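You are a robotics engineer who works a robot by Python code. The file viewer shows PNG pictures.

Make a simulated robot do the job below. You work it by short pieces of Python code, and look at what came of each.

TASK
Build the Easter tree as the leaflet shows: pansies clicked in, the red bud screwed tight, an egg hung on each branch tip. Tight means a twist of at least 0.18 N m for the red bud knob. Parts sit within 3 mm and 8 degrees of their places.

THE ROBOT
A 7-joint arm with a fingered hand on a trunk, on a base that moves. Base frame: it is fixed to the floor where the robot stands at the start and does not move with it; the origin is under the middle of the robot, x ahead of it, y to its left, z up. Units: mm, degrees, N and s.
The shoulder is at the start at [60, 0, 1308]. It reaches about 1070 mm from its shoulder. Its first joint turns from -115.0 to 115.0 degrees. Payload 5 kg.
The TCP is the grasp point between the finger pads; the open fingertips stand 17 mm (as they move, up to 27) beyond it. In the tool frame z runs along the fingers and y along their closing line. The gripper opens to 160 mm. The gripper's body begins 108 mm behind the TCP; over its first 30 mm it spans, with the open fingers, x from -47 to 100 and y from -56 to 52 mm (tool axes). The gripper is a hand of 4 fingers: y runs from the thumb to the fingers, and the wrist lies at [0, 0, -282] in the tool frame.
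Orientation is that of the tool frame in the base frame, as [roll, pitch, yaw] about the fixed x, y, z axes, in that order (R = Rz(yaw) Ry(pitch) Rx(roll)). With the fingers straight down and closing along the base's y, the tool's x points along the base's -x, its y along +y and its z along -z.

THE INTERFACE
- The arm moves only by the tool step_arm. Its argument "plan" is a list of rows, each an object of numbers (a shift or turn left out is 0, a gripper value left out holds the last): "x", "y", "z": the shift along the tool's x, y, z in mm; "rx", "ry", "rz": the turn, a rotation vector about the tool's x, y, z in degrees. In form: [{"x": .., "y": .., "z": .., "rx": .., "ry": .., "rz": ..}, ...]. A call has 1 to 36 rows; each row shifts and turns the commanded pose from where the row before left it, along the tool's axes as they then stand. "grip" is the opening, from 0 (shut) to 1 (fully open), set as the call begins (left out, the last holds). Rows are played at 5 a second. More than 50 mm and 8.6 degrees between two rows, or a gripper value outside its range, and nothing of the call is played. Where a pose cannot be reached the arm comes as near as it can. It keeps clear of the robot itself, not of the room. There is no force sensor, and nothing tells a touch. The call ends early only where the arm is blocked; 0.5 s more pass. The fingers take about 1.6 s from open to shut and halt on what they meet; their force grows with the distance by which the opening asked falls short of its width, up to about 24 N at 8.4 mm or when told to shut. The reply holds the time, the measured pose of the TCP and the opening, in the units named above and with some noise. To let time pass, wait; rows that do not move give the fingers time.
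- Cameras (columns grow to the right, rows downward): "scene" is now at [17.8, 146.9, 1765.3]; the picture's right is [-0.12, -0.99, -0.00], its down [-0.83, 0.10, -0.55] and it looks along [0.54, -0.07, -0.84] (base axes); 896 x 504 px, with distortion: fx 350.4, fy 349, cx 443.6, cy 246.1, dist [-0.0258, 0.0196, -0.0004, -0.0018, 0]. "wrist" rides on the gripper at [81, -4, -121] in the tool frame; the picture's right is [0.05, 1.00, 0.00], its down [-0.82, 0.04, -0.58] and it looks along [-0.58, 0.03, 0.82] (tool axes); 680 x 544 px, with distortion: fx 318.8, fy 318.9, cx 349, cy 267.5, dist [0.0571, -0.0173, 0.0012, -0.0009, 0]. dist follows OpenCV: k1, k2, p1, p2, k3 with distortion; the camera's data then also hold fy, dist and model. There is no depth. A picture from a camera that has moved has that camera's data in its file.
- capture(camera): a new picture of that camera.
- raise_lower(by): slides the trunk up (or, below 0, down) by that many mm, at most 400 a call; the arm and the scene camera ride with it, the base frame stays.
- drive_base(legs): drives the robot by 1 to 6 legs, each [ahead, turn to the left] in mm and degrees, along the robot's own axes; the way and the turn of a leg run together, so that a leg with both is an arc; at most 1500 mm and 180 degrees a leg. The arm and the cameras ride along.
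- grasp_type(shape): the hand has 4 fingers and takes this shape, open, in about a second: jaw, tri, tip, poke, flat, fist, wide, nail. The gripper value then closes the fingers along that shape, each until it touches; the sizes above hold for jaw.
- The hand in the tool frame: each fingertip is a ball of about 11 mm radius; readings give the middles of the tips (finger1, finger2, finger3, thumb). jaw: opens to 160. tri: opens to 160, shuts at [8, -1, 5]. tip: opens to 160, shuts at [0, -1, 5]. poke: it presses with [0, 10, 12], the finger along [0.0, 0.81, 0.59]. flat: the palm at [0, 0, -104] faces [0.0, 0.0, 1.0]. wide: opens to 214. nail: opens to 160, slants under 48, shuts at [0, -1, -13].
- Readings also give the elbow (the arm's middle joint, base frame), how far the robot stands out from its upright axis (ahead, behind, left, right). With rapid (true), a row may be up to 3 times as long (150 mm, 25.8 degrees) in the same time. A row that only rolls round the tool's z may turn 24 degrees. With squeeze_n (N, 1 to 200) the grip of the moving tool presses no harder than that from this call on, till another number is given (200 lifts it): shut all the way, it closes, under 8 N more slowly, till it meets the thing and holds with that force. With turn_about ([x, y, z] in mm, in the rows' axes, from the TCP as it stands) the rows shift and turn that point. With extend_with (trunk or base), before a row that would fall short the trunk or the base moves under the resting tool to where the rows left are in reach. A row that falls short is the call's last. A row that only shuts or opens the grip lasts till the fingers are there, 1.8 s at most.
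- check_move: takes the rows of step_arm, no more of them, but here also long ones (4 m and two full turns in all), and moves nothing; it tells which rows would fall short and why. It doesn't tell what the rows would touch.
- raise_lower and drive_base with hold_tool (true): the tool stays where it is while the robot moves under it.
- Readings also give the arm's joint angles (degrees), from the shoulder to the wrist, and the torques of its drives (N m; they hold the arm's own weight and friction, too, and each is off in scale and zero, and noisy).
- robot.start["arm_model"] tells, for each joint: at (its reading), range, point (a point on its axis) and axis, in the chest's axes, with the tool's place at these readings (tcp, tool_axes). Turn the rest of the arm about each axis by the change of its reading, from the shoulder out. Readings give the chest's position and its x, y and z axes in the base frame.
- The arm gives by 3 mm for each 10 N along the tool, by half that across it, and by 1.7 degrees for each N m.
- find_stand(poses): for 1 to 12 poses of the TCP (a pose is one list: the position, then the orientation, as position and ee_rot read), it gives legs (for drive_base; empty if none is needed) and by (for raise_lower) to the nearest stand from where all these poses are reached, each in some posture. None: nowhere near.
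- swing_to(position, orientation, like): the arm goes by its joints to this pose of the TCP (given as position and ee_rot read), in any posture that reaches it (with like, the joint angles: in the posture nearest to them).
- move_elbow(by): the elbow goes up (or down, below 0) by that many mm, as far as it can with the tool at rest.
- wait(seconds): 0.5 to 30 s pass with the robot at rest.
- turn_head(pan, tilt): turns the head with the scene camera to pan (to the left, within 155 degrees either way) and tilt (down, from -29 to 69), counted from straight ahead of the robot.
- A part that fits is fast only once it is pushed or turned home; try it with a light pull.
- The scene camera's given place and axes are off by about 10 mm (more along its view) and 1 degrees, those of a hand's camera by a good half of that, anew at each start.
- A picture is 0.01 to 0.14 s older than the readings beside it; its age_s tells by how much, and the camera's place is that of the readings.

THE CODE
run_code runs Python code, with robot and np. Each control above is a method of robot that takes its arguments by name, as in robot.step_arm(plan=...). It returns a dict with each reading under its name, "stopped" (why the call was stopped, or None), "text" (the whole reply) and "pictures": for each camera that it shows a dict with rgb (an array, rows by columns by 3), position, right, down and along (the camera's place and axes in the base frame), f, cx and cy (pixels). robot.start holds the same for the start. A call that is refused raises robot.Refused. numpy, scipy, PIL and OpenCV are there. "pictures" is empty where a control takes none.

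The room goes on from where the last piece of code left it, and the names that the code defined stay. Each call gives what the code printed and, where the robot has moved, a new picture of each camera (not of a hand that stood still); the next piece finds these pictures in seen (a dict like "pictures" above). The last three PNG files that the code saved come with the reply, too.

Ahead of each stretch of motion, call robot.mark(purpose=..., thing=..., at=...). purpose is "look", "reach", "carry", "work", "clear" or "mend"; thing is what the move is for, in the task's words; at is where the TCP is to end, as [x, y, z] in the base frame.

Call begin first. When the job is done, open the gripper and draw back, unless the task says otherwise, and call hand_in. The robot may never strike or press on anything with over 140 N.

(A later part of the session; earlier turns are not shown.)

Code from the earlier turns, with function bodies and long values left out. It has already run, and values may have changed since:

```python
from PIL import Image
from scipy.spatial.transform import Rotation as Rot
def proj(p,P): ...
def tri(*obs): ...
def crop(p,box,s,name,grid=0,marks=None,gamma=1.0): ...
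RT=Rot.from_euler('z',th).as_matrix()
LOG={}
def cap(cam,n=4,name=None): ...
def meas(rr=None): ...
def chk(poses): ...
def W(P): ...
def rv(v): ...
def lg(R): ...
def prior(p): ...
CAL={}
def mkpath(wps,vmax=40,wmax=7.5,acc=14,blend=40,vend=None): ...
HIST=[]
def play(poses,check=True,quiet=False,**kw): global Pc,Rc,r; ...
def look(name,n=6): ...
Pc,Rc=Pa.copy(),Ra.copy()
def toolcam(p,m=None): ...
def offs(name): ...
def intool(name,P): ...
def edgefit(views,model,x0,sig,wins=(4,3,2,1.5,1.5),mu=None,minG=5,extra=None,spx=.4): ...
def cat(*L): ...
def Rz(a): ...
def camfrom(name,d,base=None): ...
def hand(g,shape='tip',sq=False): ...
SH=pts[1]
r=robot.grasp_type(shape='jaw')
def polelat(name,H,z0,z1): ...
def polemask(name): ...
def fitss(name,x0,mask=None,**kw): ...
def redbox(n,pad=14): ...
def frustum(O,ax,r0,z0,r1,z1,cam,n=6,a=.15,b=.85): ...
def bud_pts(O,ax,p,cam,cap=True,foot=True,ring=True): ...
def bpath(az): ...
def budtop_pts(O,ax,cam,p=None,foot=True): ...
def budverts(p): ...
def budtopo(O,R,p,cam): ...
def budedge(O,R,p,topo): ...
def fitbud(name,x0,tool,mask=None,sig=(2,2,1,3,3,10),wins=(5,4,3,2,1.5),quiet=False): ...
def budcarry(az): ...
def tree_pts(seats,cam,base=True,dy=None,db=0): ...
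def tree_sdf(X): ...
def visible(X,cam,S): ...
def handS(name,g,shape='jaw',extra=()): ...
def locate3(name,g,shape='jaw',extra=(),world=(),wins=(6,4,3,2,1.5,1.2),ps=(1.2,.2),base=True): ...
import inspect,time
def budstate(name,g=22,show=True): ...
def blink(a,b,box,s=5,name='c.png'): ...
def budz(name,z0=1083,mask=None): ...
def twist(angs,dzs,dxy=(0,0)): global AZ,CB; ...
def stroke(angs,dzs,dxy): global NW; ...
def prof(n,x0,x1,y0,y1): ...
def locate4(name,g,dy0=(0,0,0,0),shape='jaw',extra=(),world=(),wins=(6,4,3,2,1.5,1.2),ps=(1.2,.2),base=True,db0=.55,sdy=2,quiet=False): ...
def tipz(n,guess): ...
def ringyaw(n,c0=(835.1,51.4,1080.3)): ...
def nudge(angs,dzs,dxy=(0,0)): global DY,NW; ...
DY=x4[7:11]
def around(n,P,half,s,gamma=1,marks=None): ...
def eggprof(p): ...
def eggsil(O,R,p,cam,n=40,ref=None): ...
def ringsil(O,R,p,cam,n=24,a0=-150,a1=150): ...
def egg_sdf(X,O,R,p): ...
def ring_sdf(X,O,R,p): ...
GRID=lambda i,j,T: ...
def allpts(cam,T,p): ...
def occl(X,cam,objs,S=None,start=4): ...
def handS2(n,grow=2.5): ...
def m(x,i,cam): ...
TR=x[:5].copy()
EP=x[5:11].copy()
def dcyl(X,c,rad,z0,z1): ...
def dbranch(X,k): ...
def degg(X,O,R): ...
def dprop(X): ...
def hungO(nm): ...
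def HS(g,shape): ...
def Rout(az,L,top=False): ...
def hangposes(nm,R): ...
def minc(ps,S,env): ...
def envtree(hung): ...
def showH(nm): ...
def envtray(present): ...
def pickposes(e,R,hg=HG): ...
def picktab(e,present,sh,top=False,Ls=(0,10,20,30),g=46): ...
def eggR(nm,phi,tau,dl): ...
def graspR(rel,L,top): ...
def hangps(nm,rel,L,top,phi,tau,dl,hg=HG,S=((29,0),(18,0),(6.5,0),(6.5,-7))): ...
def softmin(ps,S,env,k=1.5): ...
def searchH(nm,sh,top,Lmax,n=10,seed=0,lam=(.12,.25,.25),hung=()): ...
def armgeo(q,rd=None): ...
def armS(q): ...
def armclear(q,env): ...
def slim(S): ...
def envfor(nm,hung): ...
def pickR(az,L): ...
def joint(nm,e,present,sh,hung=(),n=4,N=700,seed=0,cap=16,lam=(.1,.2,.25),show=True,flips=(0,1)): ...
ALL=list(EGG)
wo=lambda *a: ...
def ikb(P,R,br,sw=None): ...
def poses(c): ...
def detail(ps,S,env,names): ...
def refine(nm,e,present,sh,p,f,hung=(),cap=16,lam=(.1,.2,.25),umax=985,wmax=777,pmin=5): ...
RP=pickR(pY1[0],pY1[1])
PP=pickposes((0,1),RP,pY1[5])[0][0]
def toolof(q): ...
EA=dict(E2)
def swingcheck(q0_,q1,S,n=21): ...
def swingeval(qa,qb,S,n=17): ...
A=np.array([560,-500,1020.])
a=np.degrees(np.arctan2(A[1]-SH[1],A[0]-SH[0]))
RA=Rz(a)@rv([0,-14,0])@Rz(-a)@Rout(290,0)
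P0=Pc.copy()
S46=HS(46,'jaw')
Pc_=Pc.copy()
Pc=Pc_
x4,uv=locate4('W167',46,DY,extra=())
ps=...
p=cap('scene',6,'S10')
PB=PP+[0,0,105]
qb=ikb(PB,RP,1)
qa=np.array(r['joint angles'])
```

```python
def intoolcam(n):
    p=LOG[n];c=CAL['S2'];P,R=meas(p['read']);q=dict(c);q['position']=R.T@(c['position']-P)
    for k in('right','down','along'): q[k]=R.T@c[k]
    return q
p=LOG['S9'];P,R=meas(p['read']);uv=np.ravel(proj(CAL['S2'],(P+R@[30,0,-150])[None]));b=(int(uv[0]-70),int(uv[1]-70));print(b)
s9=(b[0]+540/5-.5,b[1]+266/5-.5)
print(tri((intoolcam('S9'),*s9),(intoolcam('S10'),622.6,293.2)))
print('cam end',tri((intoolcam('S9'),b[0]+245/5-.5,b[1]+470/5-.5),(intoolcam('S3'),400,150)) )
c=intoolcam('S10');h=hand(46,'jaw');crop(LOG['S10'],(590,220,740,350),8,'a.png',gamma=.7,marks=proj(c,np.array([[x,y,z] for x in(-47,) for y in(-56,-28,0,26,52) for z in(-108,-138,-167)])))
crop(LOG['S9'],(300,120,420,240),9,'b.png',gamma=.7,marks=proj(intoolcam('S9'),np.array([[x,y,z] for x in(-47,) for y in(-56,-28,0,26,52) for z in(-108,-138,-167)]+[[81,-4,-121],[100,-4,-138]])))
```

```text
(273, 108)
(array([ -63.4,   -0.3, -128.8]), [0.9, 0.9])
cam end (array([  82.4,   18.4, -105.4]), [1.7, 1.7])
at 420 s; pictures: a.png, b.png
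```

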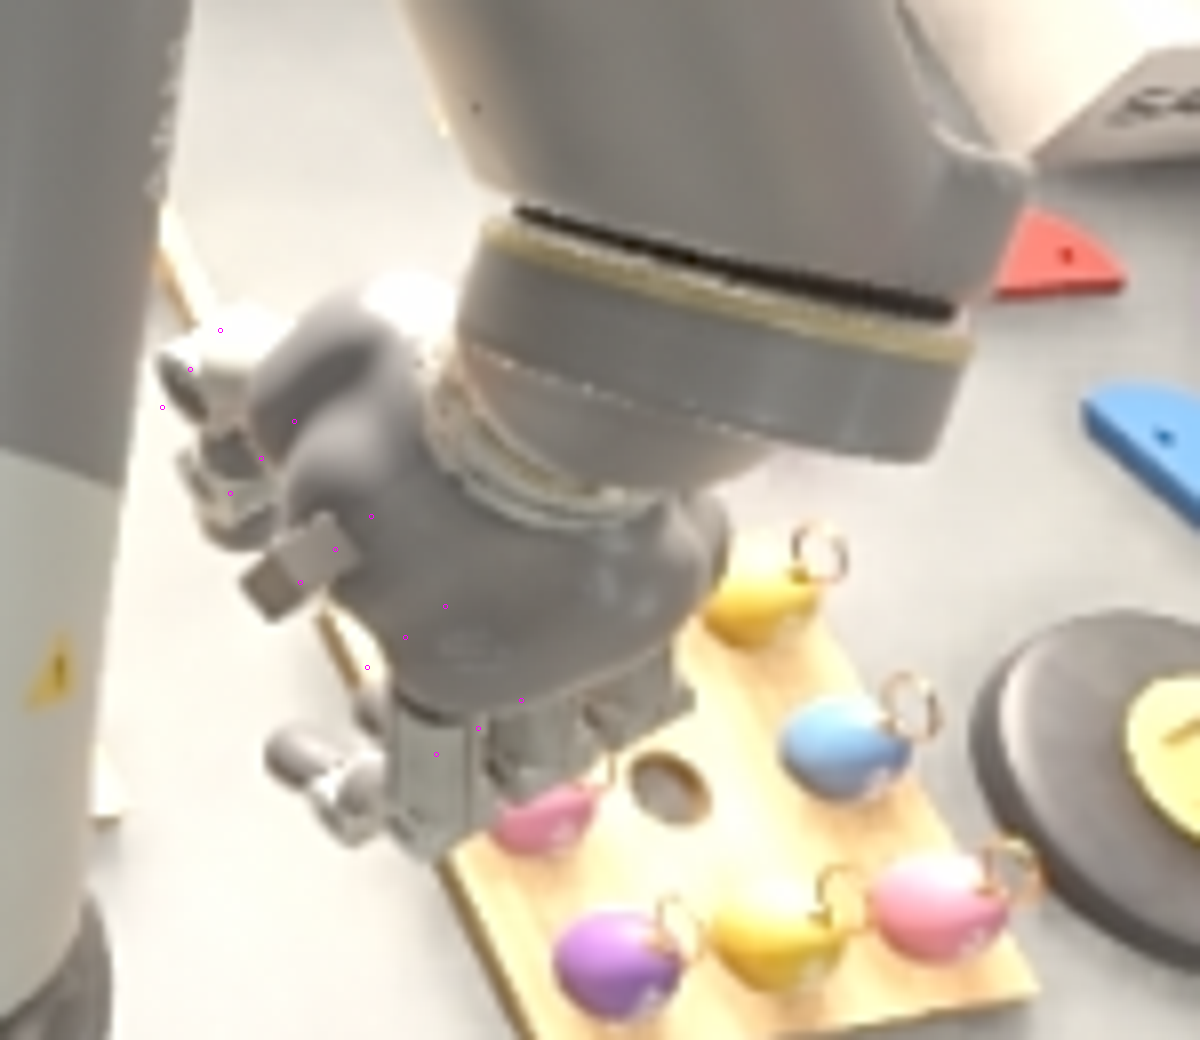

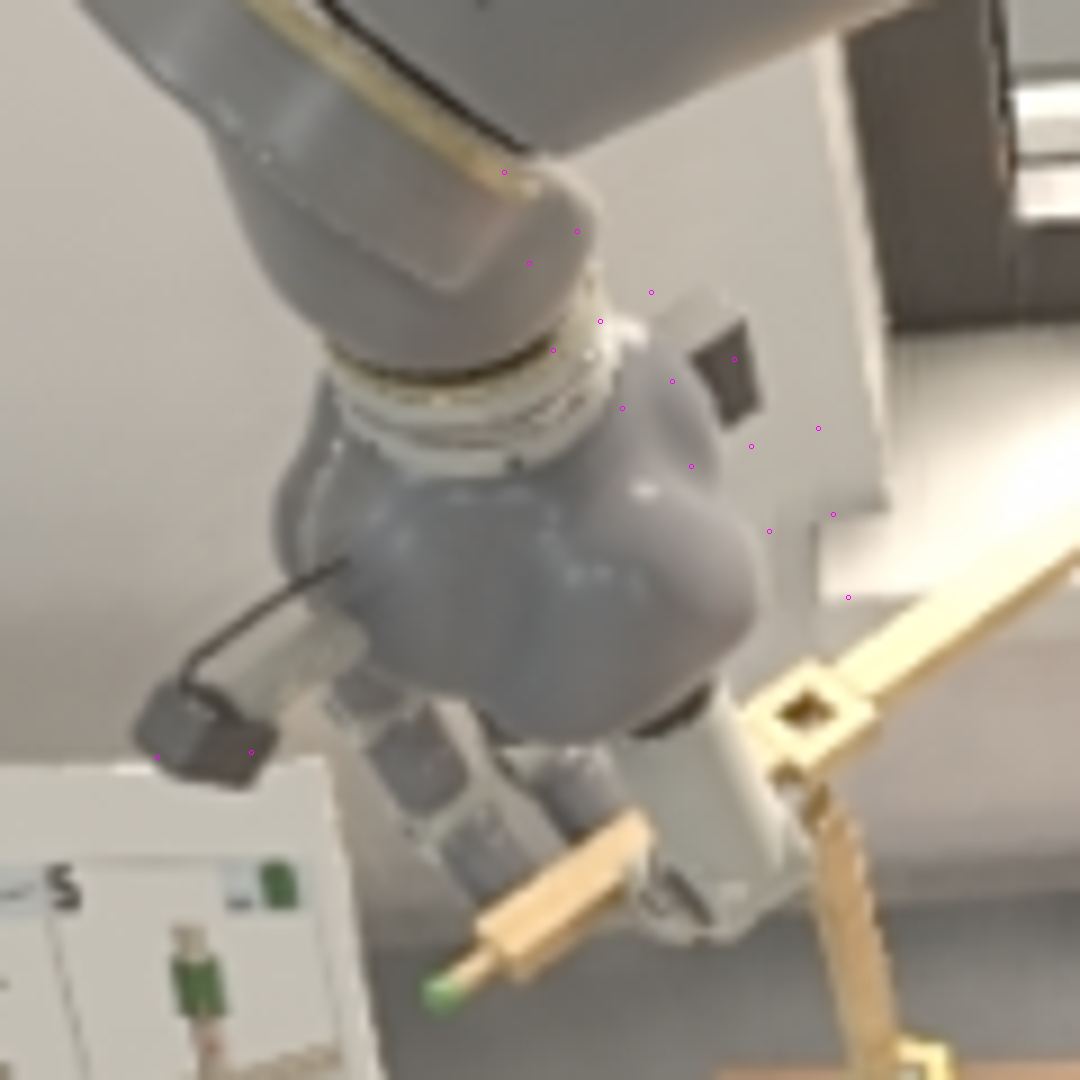

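```python
def hand2(g,shape,sq=False):
    h=hand(g,shape,sq);B=h['body'].copy();k=(B[:,3]==14)&(B[:,1]<-30);B[k,0]*=.7;k=(B[:,3]==14);B[k,0]=np.clip(B[k,0],-33.5,36);h['body']=B
    h['stub']=np.array([[x,0,-130,10] for x in(-45,-54,-62)],float);return h
def HS(g,shape):
    S=np.vstack(list(hand2(g,shape).values()));h=hand(g,shape,True) if shape=='tip' else hand(27,'jaw')
    return np.vstack([S,h['f1'],h['f3']])
HSS={sh:HS(46,sh) for sh in('tip','jaw')}
c=intoolcam('S10');box=np.array([[x,y,z] for x in(-45,-72) for y in(-8,8) for z in(-120,-140)],float)
A_=crop(LOG['S10'],(610,275,650,310),18,None,gamma=.7,marks=proj(c,box));B_=crop(LOG['S9'],(362,142,402,177),18,None,gamma=.7,marks=proj(intoolcam('S9'),box))
im=Image.new('RGB',(1440,630));im.paste(A_,(0,0));im.paste(B_,(720,0));im.save('a.png')
for p0 in ([277,8,-4,-9,10,6],[262,8,-12,-9,-10,5]): refine('b2BL',(0,1),ALL,'jaw',p0,1,lam=(.05,.1,.1))
for p0 in ([289,9,-6,-8,0,5],[310,14,0,-4,0,5],[320,14,8,-4,0,5]): refine('b2BL',(2,2),wo((1,2),(0,1)),'jaw',p0,1,lam=(.05,.1,.1))
```

```text
b2BL (0, 1) jaw [277.2, 8.1, -9.6, -9.3, 2.3, 7.1] w 665 [777, 766, 756, 757] wrist [ 973.  224. 1217.]
  pick [(5.1, 'g02', 'pose0', [30, 24, 6, 11]), (5.9, 'tray', 'pose0', [30, 34, 6, 11]), (15.5, 'g00', 'pose0', [-30, 24, 6, 11]), (18.8, 'table', 'pose0', [30, 34, 6, 11])]
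  hang [(8.1, 'b4', 'pose3', [-62, 0, -130, 10]), (8.1, 'leaf', 'pose3', [-5, -42, -137, 14]), (8.2, 'wall', 'pose0', [92, 12, -135, 10]), (15.4, 'b2', 'pose1', [-30, 24, 6, 11])]
b2BL (0, 1) jaw [276.0, 3.1, -10.7, -12.4, -0.3, 3.6] w 642 [769, 758, 748, 748] wrist [ 967.  217. 1216.]
  pick [(5.0, 'tray', 'pose0', [30, 34, 6, 11]), (5.4, 'g02', 'pose0', [30, 24, 6, 11]), (13.4, 'g00', 'pose0', [-30, 24, 6, 11]), (17.9, 'table', 'pose0', [30, 34, 6, 11])]
  hang [(7.4, 'b4', 'pose3', [-62, 0, -130, 10]), (7.4, 'leaf', 'pose3', [-5, -42, -137, 14]), (7.5, 'wall', 'pose0', [92, 12, -135, 10]), (16.1, 'b2', 'pose1', [-30, 29, 2, 12])]
b2BL (2, 2) jaw [282.2, 9.4, -10.2, -7.0, -2.8, 6.6] w 764 [777, 766, 756, 757] wrist [ 972.  224. 1217.]
  pick [(5.0, 'tray', 'pose0', [30, 24, 6, 11]), (17.7, 'table', 'pose0', [30, 34, 6, 11]), (18.9, 'g21', 'pose0', [-30, 24, 6, 11]), (23.0, 'disc', 'pose0', [30, 50, -12, 14])]
  hang [(7.9, 'leaf', 'pose3', [-5, -42, -137, 14]), (8.0, 'b4', 'pose3', [-62, 0, -130, 10]), (8.0, 'wall', 'pose0', [92, 12, -135, 10]), (15.6, 'b2', 'pose1', [-30, 24, 6, 11])]
b2BL (2, 2) jaw [303.2, 9.5, -1.2, -8.4, 0.0, 5.6] w 765 [776, 765, 755, 756] wrist [ 981.  208. 1220.]
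  pick [(5.0, 'tray', 'pose0', [30, 24, 6, 11]), (16.6, 'table', 'pose0', [30, 34, 6, 11]), (20.3, 'g21', 'pose0', [0, -36, 4, 13]), (22.8, 'disc', 'pose0', [30, 50, -12, 14])]
  hang [(8.6, 'b4', 'pose3', [-62, 0, -130, 10]), (8.6, 'leaf', 'pose2', [25, -42, -119, 14]), (8.6, 'wall', 'pose0', [0, 0, -330, 48]), (14.6, 'b2', 'pose2', [0, -43, -12, 16])]
b2BL (2, 2) jaw [316.6, 10.4, -1.7, -7.3, -12.0, 7.0] w 766 [776, 765, 755, 756] wrist [ 982.  207. 1222.]
  pick [(5.7, 'tray', 'pose0', [30, 24, 6, 11]), (12.0, 'g21', 'pose0', [0, -36, 4, 13]), (17.5, 'table', 'pose0', [30, 34, 6, 11])]
  hang [(8.1, 'b4', 'pose3', [-34, -25, -119, 14]), (8.1, 'leaf', 'pose2', [25, -42, -119, 14]), (8.1, 'wall', 'pose0', [0, 0, -330, 48]), (14.1, 'b2', 'pose2', [0, -43, -12, 16])]
at 420 s; pictures: a.png
```

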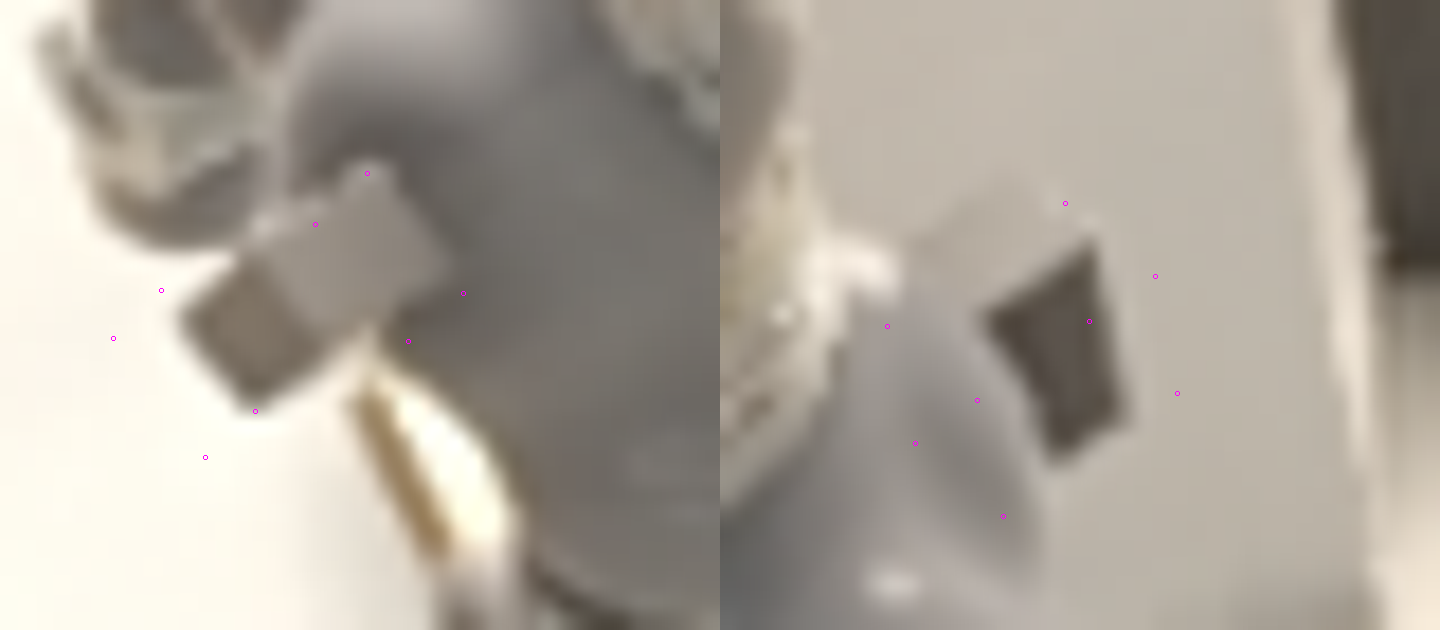

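```python
def hand2(g,shape,sq=False):
    h=hand(g,shape,sq);B=h['body'].copy();k=(B[:,3]==14)&(B[:,1]<-30);B[k,0]*=.7;k=(B[:,3]==14);B[k,0]=np.clip(B[k,0],-33.5,36);h['body']=B
    h['stub']=np.array([[x,0,z,8.5] for x in(-45,-52,-59) for z in(-127,-135)],float)
    h['cam']=np.array([[x,y,z,12] for x in(62,76,89) for y in(-9,1) for z in(-119,-133)],float);return h
HSS={sh:HS(46,sh) for sh in('tip','jaw')}
pY1=refine('b2BL',(0,1),ALL,'jaw',[276,3.5,-10,-12,0,3.6],1,lam=(.05,.1,.1),wmax=773,pmin=4.6)
pY1[5]=min(pY1[5],4.2)
RP=pickR(pY1[0],pY1[1]);PP=pickposes((0,1),RP,pY1[5])[0][0];PB=PP+[0,0,105];qb=ikb(PB,RP,1);print(PP,np.round(qb))
print(detail(pickposes((0,1),RP,pY1[5]),HSS['jaw'],envtray(wo((0,1))),0))
def swing(P,R,like,**kw):
    global r,Pc,Rc
    r=robot.swing_to(position=[float(v) for v in RT@P],orientation=[float(v) for v in Rot.from_matrix(RT@R).as_euler('xyz',degrees=True)],like=[float(v) for v in like]);Pc,Rc=np.array(P,float),R
    Pm,Rm=meas();HIST.append((Pc.copy(),Rc.copy(),{k:v for k,v in r.items() if k not in('pictures','text')}));print('t',r['time'],r['stopped'],'err',Pm-Pc,np.round(lg(Rm@Rc.T),2),'q',r['joint angles'])
```

```text
b2BL (0, 1) jaw [272.4, 6.9, -9.6, -9.0, 0.2, 5.2] w 659 [773, 762, 752, 753] wrist [ 973.  216. 1218.]
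  pick [(4.6, 'tray', 'pose0', [30, 24, 6, 11]), (7.8, 'g02', 'pose0', [30, 24, 6, 11]), (11.8, 'g00', 'pose0', [-30, 24, 6, 11]), (17.5, 'table', 'pose0', [30, 34, 6, 11])]
  hang [(9.1, 'b4', 'pose3', [-59, 0, -127, 8]), (9.1, 'leaf', 'pose3', [-15, -42, -137, 14]), (9.1, 'wall', 'pose0', [89, 1, -133, 12]), (13.8, 'b2', 'pose1', [-30, 29, 2, 12])]
[ 499.9 -728.5  836.7] [ 74.  56.   3.  83. -16.  56.  89.]
[(3.6, 'tray', 'pose0', [30, 24, 6, 11]), (7.7, 'g02', 'pose0', [30, 24, 6, 11]), (11.6, 'g00', 'pose0', [-30, 24, 6, 11]), (16.5, 'table', 'pose0', [30, 34, 6, 11])]
at 420 s; pictures: none, as the robot has not moved
```

```python
pY1=np.array([272.4,6.2,-9.8,-9.8,0.2,4.7])
RP=pickR(pY1[0],pY1[1]);PP=pickposes((0,1),RP,pY1[5])[0][0];PB=PP+[0,0,100];qb=ikb(PB,RP,1)
swing(PB,RP,qb)
look('W169');print(CAL['W169']['tool'][0]-Pc, r['chest position'])
crop(CAL['W169'],(150,60,560,400),3,'a.png',marks=proj(CAL['W169'],allpts(CAL['W169'],TR,EP)[0]))
```

```text
t 426.4 None err [ 0.7 -0.  -1.9] [ 0.1  0.1 -0.1] q [72.5, 56.0, 1.0, 83.7, -13.8, 54.1, 88.0]
[ 0.5 -0.1 -0.6] [291.0, -52.3, 1307.8]
at 426 s; pictures: scene, wrist, a.png
```

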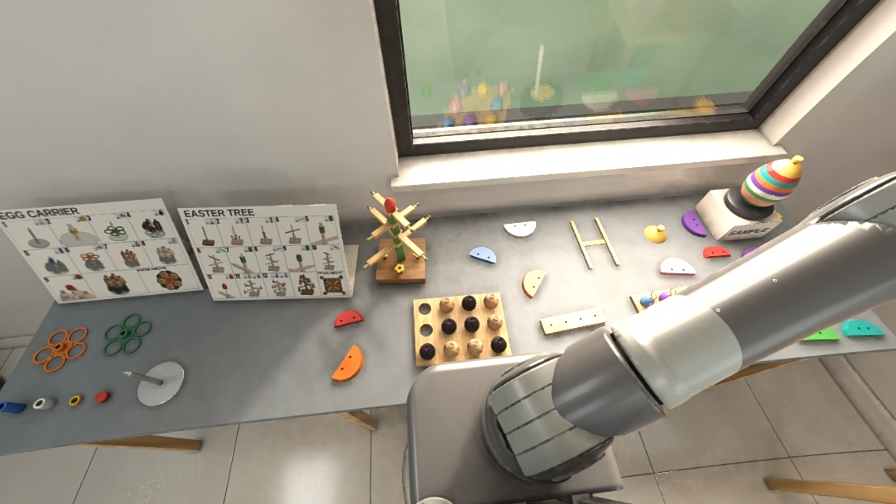

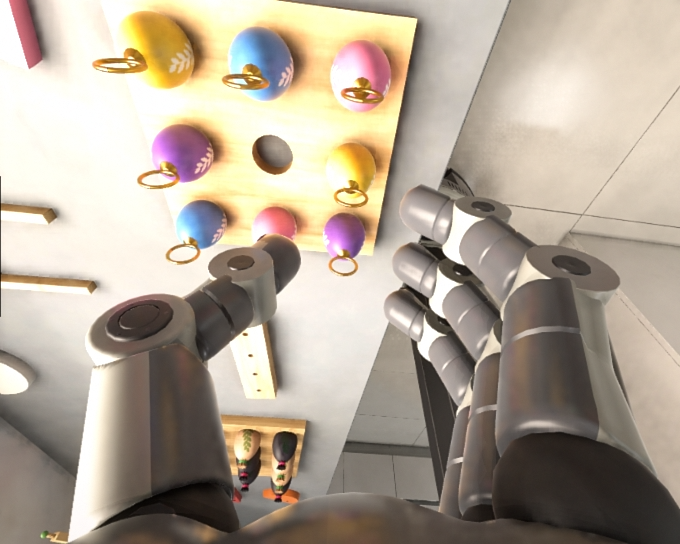

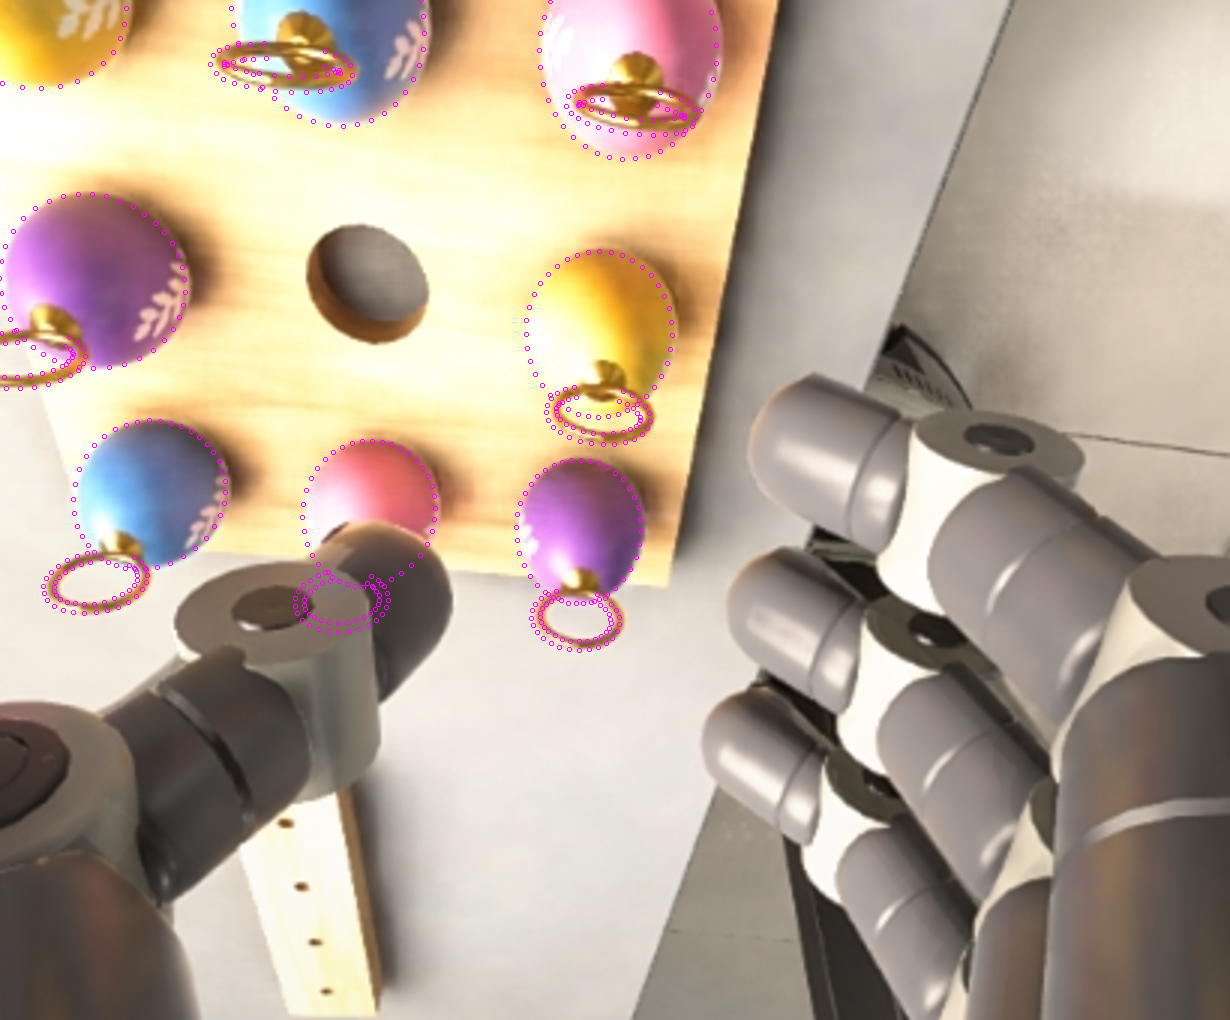

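```python
def eggmask(n,poses,e,grow=1.5,extra=()):
    c=CAL[n];S=handS2(n,grow);O,R=poses[e];others=[(lambda X,OR=OR:np.minimum(egg_sdf(X,*OR,EP+[.5,.5,0,0,0,0]),ring_sdf(X,*OR,EP))) for k,OR in poses.items() if k!=e]+list(extra)
    X=eggsil(O,R,EP,c)[0];L=(X-O)@R;k1=occl(X,c,others+[lambda X:ring_sdf(X,O,R,EP)],S)&(X[:,2]>818)&(L[:,2]<22.5)
    X=ringsil(O,R,EP,c)[0];k2=occl(X,c,others,S);return np.r_[k1,k2]
def locateE(n,present,shape=False,ps=(1.2,.2),wins=(4,3,2,1.5)):
    pri=prior(LOG[n]);poses={e:(GRID(*e,TR),Rz(TR[3])) for e in present};ok=np.concatenate([eggmask(n,poses,e) for e in present]);q=dict(CAL[n]);q['mask']=np.ones((544,680),bool);q['mask'][485:]=False
    def m(x,i,cam):
        c=camfrom(n,x[:6],pri);p=x[6:] if shape else EP;a,t=cat(*[cat(eggsil(*poses[e],p,c),ringsil(*poses[e],p,c)) for e in present]);return a[ok],t[ok],c
    x,sd,UV,st=edgefit([q],m,np.r_[np.zeros(6),EP if shape else []],[ps[0]]*3+[ps[1]]*3+([.2,.4,.02,.4,.1,.1] if shape else []),wins=wins,minG=4)
    CAL[n]=camfrom(n,x[:6],pri);print(n,'cam',np.round(x,2).tolist(),np.round(sd[:3],2).tolist(),st,'tool-cmd',np.round(CAL[n]['tool'][0]-LOG[n]['cmd'][0],2),np.round(lg(CAL[n]['tool'][1]@LOG[n]['cmd'][1].T),2).tolist());return x,UV[0]
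x,uv=locateE('W169',ALL,True);x,uv=locateE('W169',ALL)
def fitegg(n,O0,R0,poses=None,e=0,sig=(1.5,1.5,1,3,3,5),cam=None,ok=None,wins=(4,3,2,1.5),quiet=False):
    c=dict(cam or CAL[n]);ok=eggmask(n,poses or {0:(O0,R0)},e) if ok is None else ok
    f=lambda x:(O0+x[:3],rv(x[3:])@R0)
    def m(x,i,cam):
        a,t=cat(eggsil(*f(x),EP,c),ringsil(*f(x),EP,c));return a[ok],t[ok]
    x,sd,UV,st=edgefit([c],m,np.zeros(6),sig,wins=wins,minG=4)
    if not quiet: print('  egg',np.round(x,2).tolist(),np.round(sd,2).tolist(),st)
    return f(x),UV[0]
poses={e:(GRID(*e,TR),Rz(TR[3])) for e in ALL}
for e in ALL: print(e,end='');fitegg('W169',*poses[e],poses,e,sig=(1,1,.3,3,3,5))
c=CAL['W169'];print('tray corners',tri((c,417,18),(CAL['W2'],215.3,231.3)),tri((c,372.3,255),(CAL['W126'],169,176.5)),tri((c,372.3,255),(CAL['W127b'],151,184)))
crop(c,(80,0,440,290),3.5,'a.png',marks=uv,grid=20)
```

```text
W169 cam [1.02, 0.65, 0.43, -0.04, 0.06, -0.1, 18.16, 24.76, 0.13, 37.3, 10.35, 1.05] [0.07, 0.05, 0.27] [(536, 542, 0.31)] tool-cmd [ 1.5  0.5 -0.2] [0.05, 0.14, -0.2]
W169 cam [1.04, 0.62, 0.22, 0.02, 0.06, -0.11] [0.07, 0.05, 0.08] [(539, 543, 0.31)] tool-cmd [ 1.5  0.5 -0.4] [0.11, 0.14, -0.2]
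(0, 0)  egg [0.32, 0.27, -0.05, 0.38, -0.59, -0.59] [0.11, 0.31, 0.28, 0.35, 0.19, 0.81] [(71, 72, 0.21)]
(0, 1)  egg [0.24, 0.05, 0.07, 0.15, -0.42, -0.17] [0.1, 0.19, 0.28, 0.19, 0.18, 0.5] [(76, 76, 0.31)]
(0, 2)  egg [0.28, 0.03, 0.26, 0.13, -0.55, 0.11] [0.06, 0.07, 0.26, 0.09, 0.15, 0.29] [(86, 86, 0.33)]
(1, 0)  egg [0.23, -0.2, 0.04, 0.02, 3.61, -0.0] [0.17, 0.47, 0.29, 2.88, 2.08, 5.0] [(11, 12, 0.29)]
(1, 2)  egg [-0.24, -0.09, -0.06, -0.1, 0.27, 0.47] [0.08, 0.07, 0.27, 0.1, 0.16, 0.29] [(82, 84, 0.38)]
(2, 0)  egg [-0.17, -0.05, -0.1, -0.32, 0.5, 0.1] [0.19, 0.29, 0.27, 0.32, 0.25, 0.56] [(68, 68, 0.15)]
(2, 1)  egg [-0.19, -0.1, -0.11, -0.31, 0.48, 0.27] [0.17, 0.18, 0.27, 0.18, 0.2, 0.36] [(71, 71, 0.19)]
(2, 2)  egg [-0.25, -0.06, 0.02, -0.07, 0.38, 0.38] [0.17, 0.08, 0.26, 0.1, 0.23, 0.22] [(71, 74, 0.19)]
tray corners (array([ 473.9, -820. ,  812. ]), [0.5, 0.5]) (array([ 463.1, -639.4,  811.6]), [0.1, 0.1]) (array([ 463.3, -639.7,  812.2]), [0.2, 0.2])
at 426 s; pictures: a.png
```

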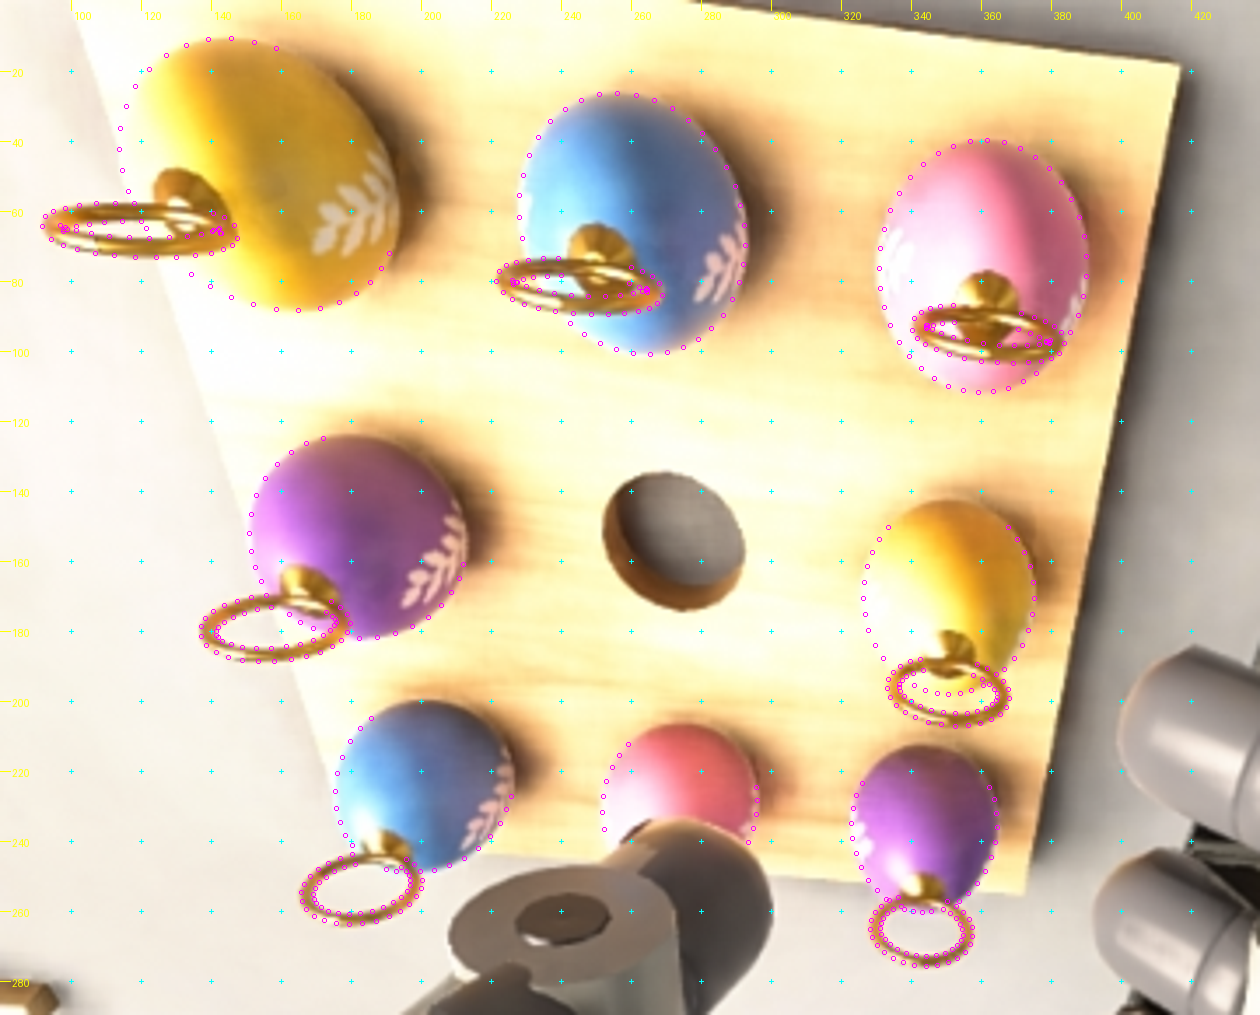

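```python
EP=np.array([18.15,24.76,.128,37.28,10.35,1.05])
dP,dr=offs('W169');tgt=PP-dP*np.array([1,1,0])+[0,0,.2]
ps=mkpath([(tgt+[0,0,45],RP,30),(tgt,RP)],vmax=26,acc=12,vend=6)
play(ps)
look('W170');x,uv=locateE('W170',ALL)
Pt,Rt=CAL['W170']['tool'];print('egg in tool',np.round(intool('W170',GRID(0,1,TR)),2),'want',np.round((GRID(0,1,TR)-PP)@RP,2))
crop(CAL['W170'],(200,100,520,380),3.5,'a.png',marks=uv)
```

```text
t 428.3 8 rows; cmd [ 498.4 -729.   837.4] err [-1.1  0.3 -0.9] [0.08, 0.21, 0.0] open 45.7 q [72.1, 67.5, 0.2, 78.1, -10.7, 47.2, 88.9] tips [-0.3, 34.5, 6.2] [0.4, -34.7, 4.3]
W170 cam [1.47, 0.48, 0.41, -0.11, 0.0, -0.02] [0.02, 0.03, 0.03] [(392, 460, 0.28)] tool-cmd [0.9 0.  0.2] [-0.01, 0.15, -0.09]
egg in tool [ 0.1  0.4 10.1] want [0.5 1.  9.7]
at 428 s; pictures: scene, wrist, a.png
```

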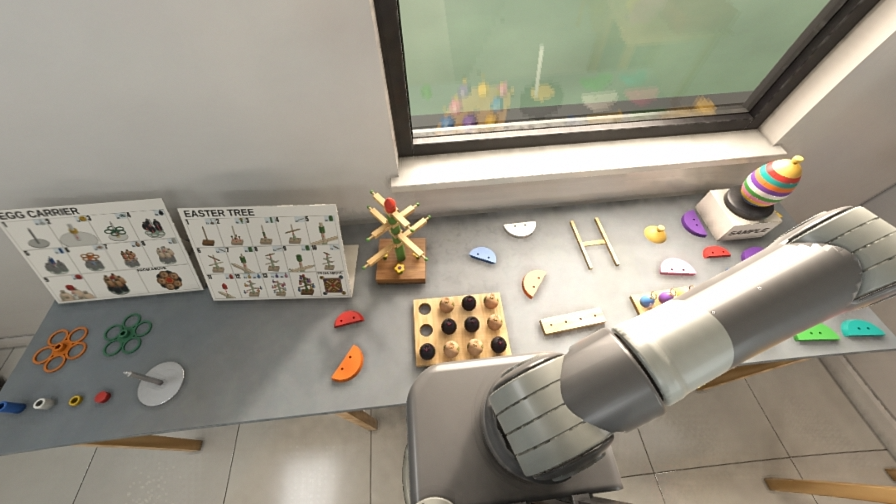

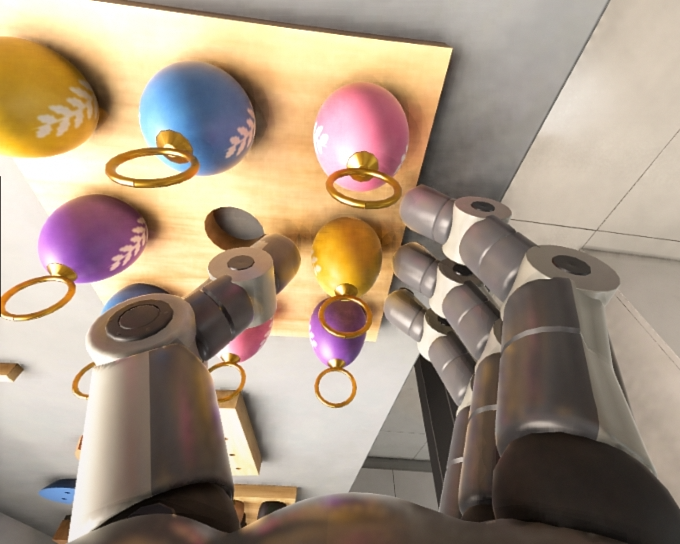

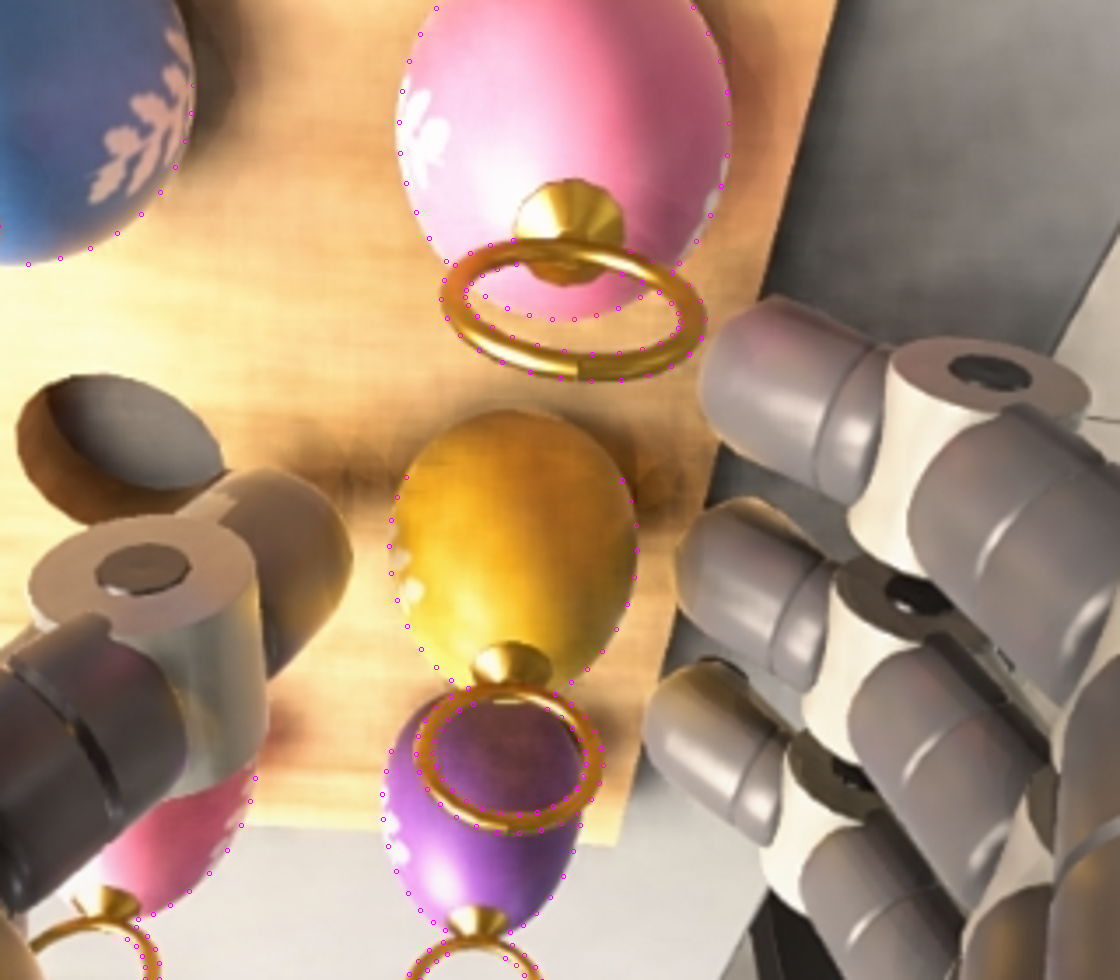

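```python
def heldmask(n,O,R,grow=1.0):
    c=toolcam(LOG[n]);rd=LOG[n]['read'];ft=np.array(rd['fingertips']);g=ft[1,1]-ft[3,1]-24;h=hand(g,rd['shape']);S=np.vstack([h[k] for k in('thumb','finger','f1','f3')]).copy();S[:,3]+=grow;S[:,1]+=(ft[1,1]+ft[3,1])/2+1
    X=eggsil(O,R,EP,c)[0];L=(X-O)@R;k1=occl(X,c,[lambda X:ring_sdf(X,O,R,EP)],S)&(L[:,2]<22.5)
    X=ringsil(O,R,EP,c)[0];k2=occl(X,c,[],S);return np.r_[k1,k2]
def held(n,H0,sig=(1.5,1.5,1.5,5,5,6),wins=(7,5,3,2,1.5),show=True):
    "pose of the held egg in the tool frame"
    c=toolcam(LOG[n]);H,uv=fitegg(n,*H0,cam=c,ok=heldmask(n,*H0),sig=sig,wins=wins)
    print('  held O',np.round(H[0],2),'ring',np.round(H[0]+H[1][:,2]*EP[3],2),'axis',np.round(H[1][:,1],3).tolist())
    if show: crop(LOG[n],(270,190,430,370),5,'b.png',marks=uv)
    return H
Pt,Rt=CAL['W170']['tool'];H0=(intool('W170',GRID(0,1,TR)),Rt.T@Rz(TR[3]))
play([(Pc.copy(),Rc)],grip=30/160,squeeze_n=4);print(r['fingertips'])
look('W171');H=held('W171',H0)
robot.mark(purpose='carry',thing='yellow egg',at=W(hangps('b2BL',pY1[0]+90,pY1[1],False,*pY1[2:])[-1][0]))
if r['opening']<39:
    play(mkpath([(Pc+[0,0,95],Rc)],vmax=30,acc=9,vend=12))
    look('W172');H=held('W172',H);print(r['fingertips'])
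```

```text
t 429.6 1 rows; cmd [ 498.4 -729.   837.4] err [-1.   0.5 -0.7] [0.09, 0.11, -0.01] open 32.6 q [72.1, 67.4, 0.2, 78.1, -10.7, 47.2, 88.9] tips [0.4, 28.8, 6.0] [-0.2, -27.7, 3.7]
[[29.7, 24.6, 5.9], [0.4, 28.8, 6.0], [-30.1, 26.7, 5.9], [-0.2, -27.7, 3.7]]
  egg [2.04, 0.25, -3.05, -0.55, -1.45, 6.44] [0.2, 0.07, 0.35, 0.14, 0.28, 0.64] [(66, 75, 0.43)]
  held O [2.2 0.6 7.1] ring [ -0.9  -0.  -30.1] axis [-0.985, -0.151, 0.084]
t 431.5 7 rows; cmd [ 498.4 -729.   932.4] err [-1.8 -1.5 -0.7] [0.09, 0.11, -0.01] open 30.2 q [72.2, 56.7, 0.2, 83.3, -12.8, 53.6, 87.2] tips [-0.1, 26.7, 7.3] [-0.4, -28.5, 5.0]
  egg [-1.64, 0.1, 3.8, 1.27, 1.23, -6.5] [0.17, 0.07, 0.28, 0.13, 0.23, 0.52] [(74, 74, 0.17)]
  held O [ 0.6  0.7 10.9] ring [ -3.3   1.3 -26.2] axis [-0.994, -0.04, 0.103]
[[29.7, 24.6, 5.9], [-0.1, 26.7, 7.3], [-30.0, 26.0, 6.4], [-0.4, -28.5, 5.0]]
at 432 s; pictures: scene, wrist, b.png
```

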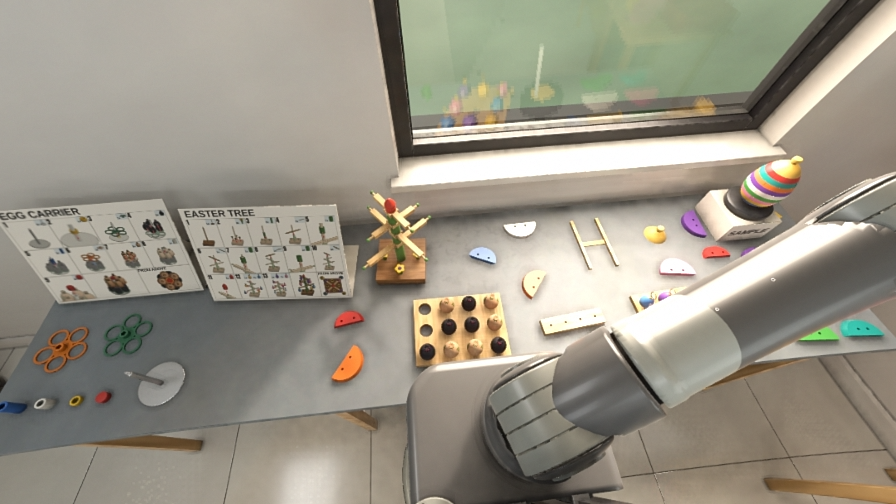

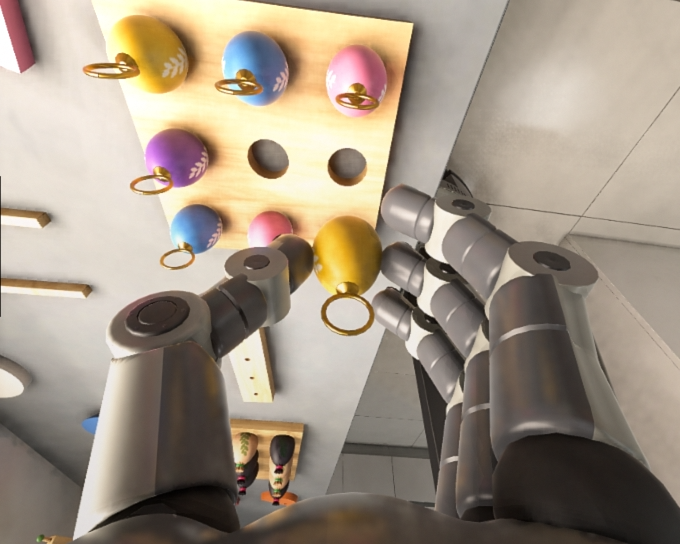

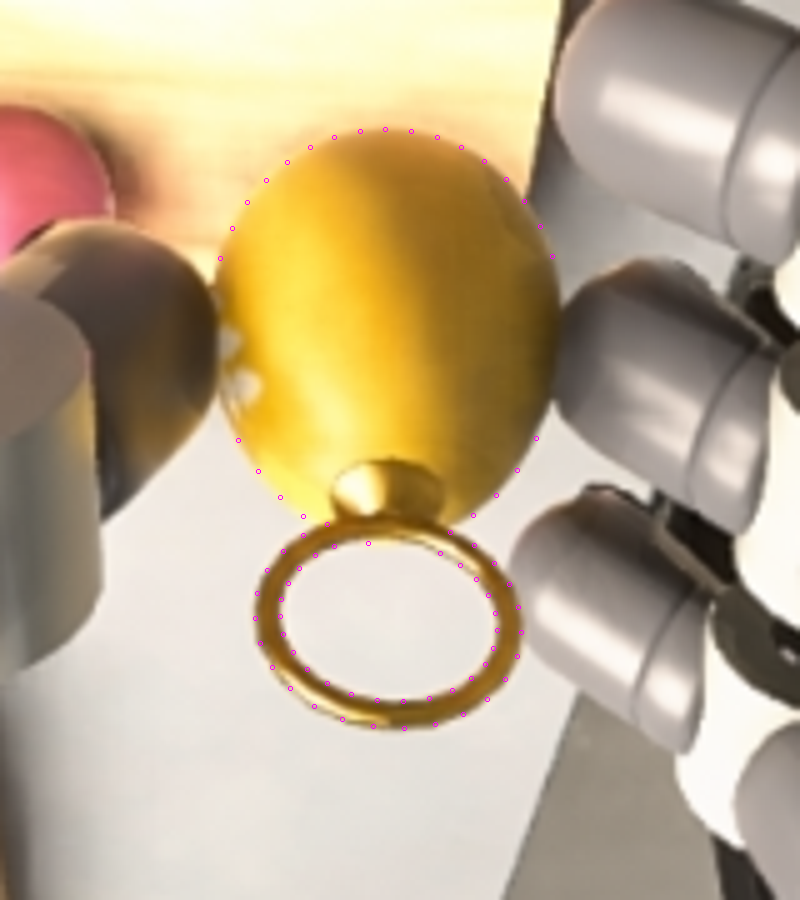

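```python
H1=held('W171',H,wins=(3,2,1.5),show=False);H=held('W172',H,wins=(3,2,1.5),show=False);H00=held('W170',H,wins=(3,2,1.5),show=False)
blink('W171','W172',(290,200,410,350),6)
```

```text
egg [0.39, 0.27, -1.33, 1.03, -0.03, 0.33] [0.18, 0.06, 0.29, 0.13, 0.25, 0.53] [(74, 74, 0.26)]
  held O [0.9 1.  9.6] ring [ -2.9   2.2 -27.5] axis [-0.994, -0.048, 0.102]
  egg [-0.1, -0.03, 0.15, 0.05, 0.09, -0.08] [0.17, 0.06, 0.28, 0.13, 0.23, 0.53] [(75, 75, 0.17)]
  held O [ 0.5  0.7 11. ] ring [ -3.5   1.3 -26. ] axis [-0.994, -0.039, 0.104]
  egg [-0.12, -0.28, -0.78, -0.53, 0.2, 2.41] [0.18, 0.05, 0.3, 0.15, 0.25, 0.76] [(77, 81, 0.44)]
  held O [ 0.3  0.4 10.2] ring [ -3.7   0.5 -26.8] axis [-0.991, -0.08, 0.108]
at 432 s; pictures: c.png
```

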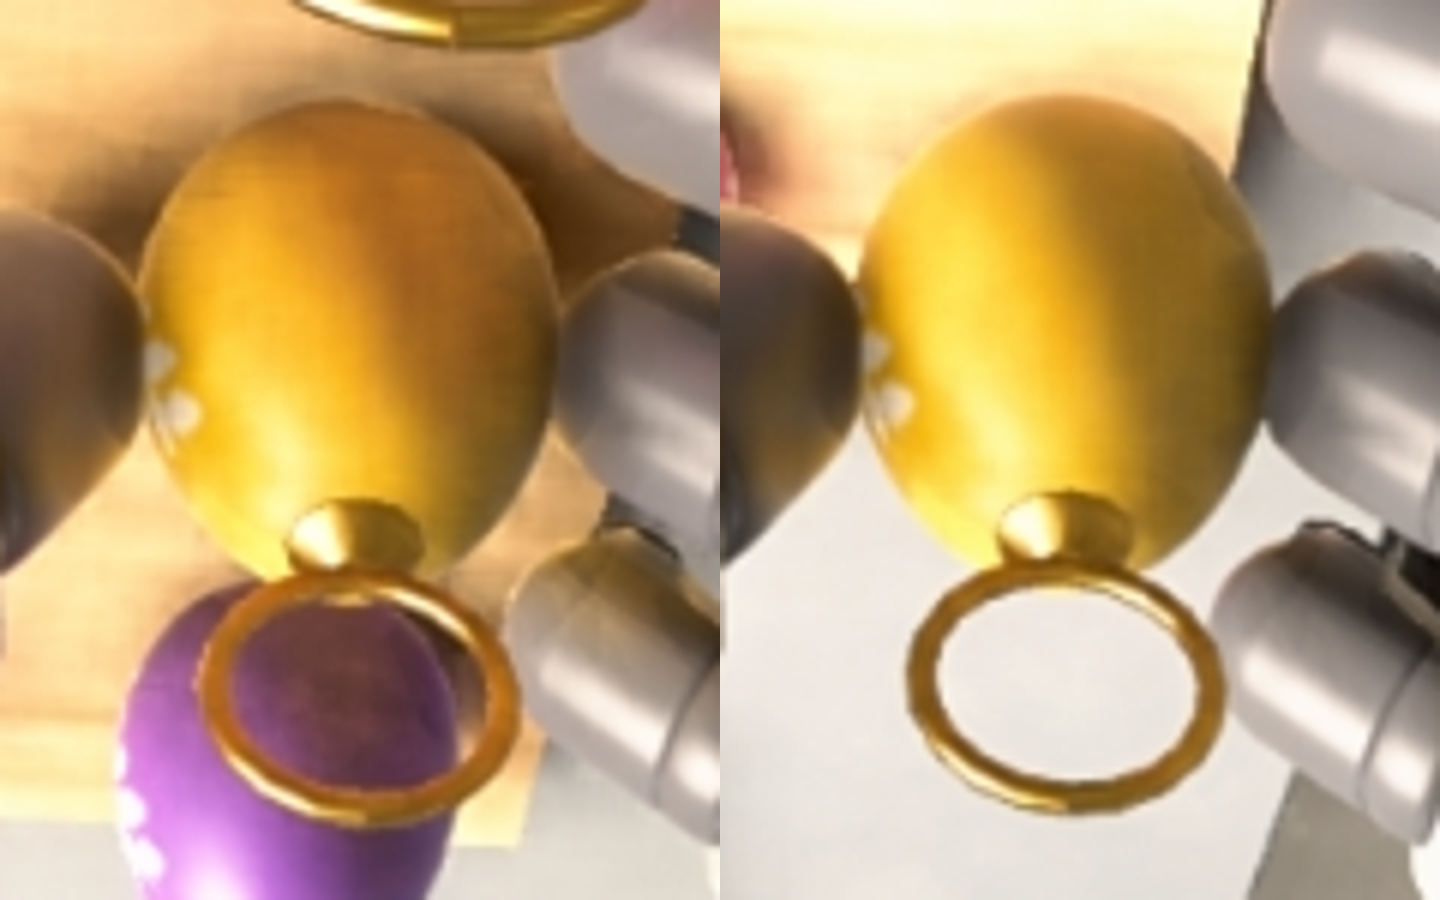

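```python
r=robot.wait(seconds=1.0);print(r['fingertips'],r['time'])
look('W173');H2=held('W173',H,wins=(3,2,1.5),show=False);blink('W172','W173',(290,200,410,350),6)
```

```text
[[29.7, 24.6, 5.9], [-0.1, 26.7, 7.3], [-30.0, 26.0, 6.4], [-0.4, -28.5, 5.0]] 432.5
  egg [-0.02, 0.0, 0.02, -0.01, 0.01, -0.05] [0.17, 0.06, 0.28, 0.13, 0.23, 0.52] [(75, 75, 0.17)]
  held O [ 0.4  0.7 11.1] ring [ -3.5   1.3 -26. ] axis [-0.994, -0.038, 0.104]
at 433 s; pictures: scene, wrist, c.png
```

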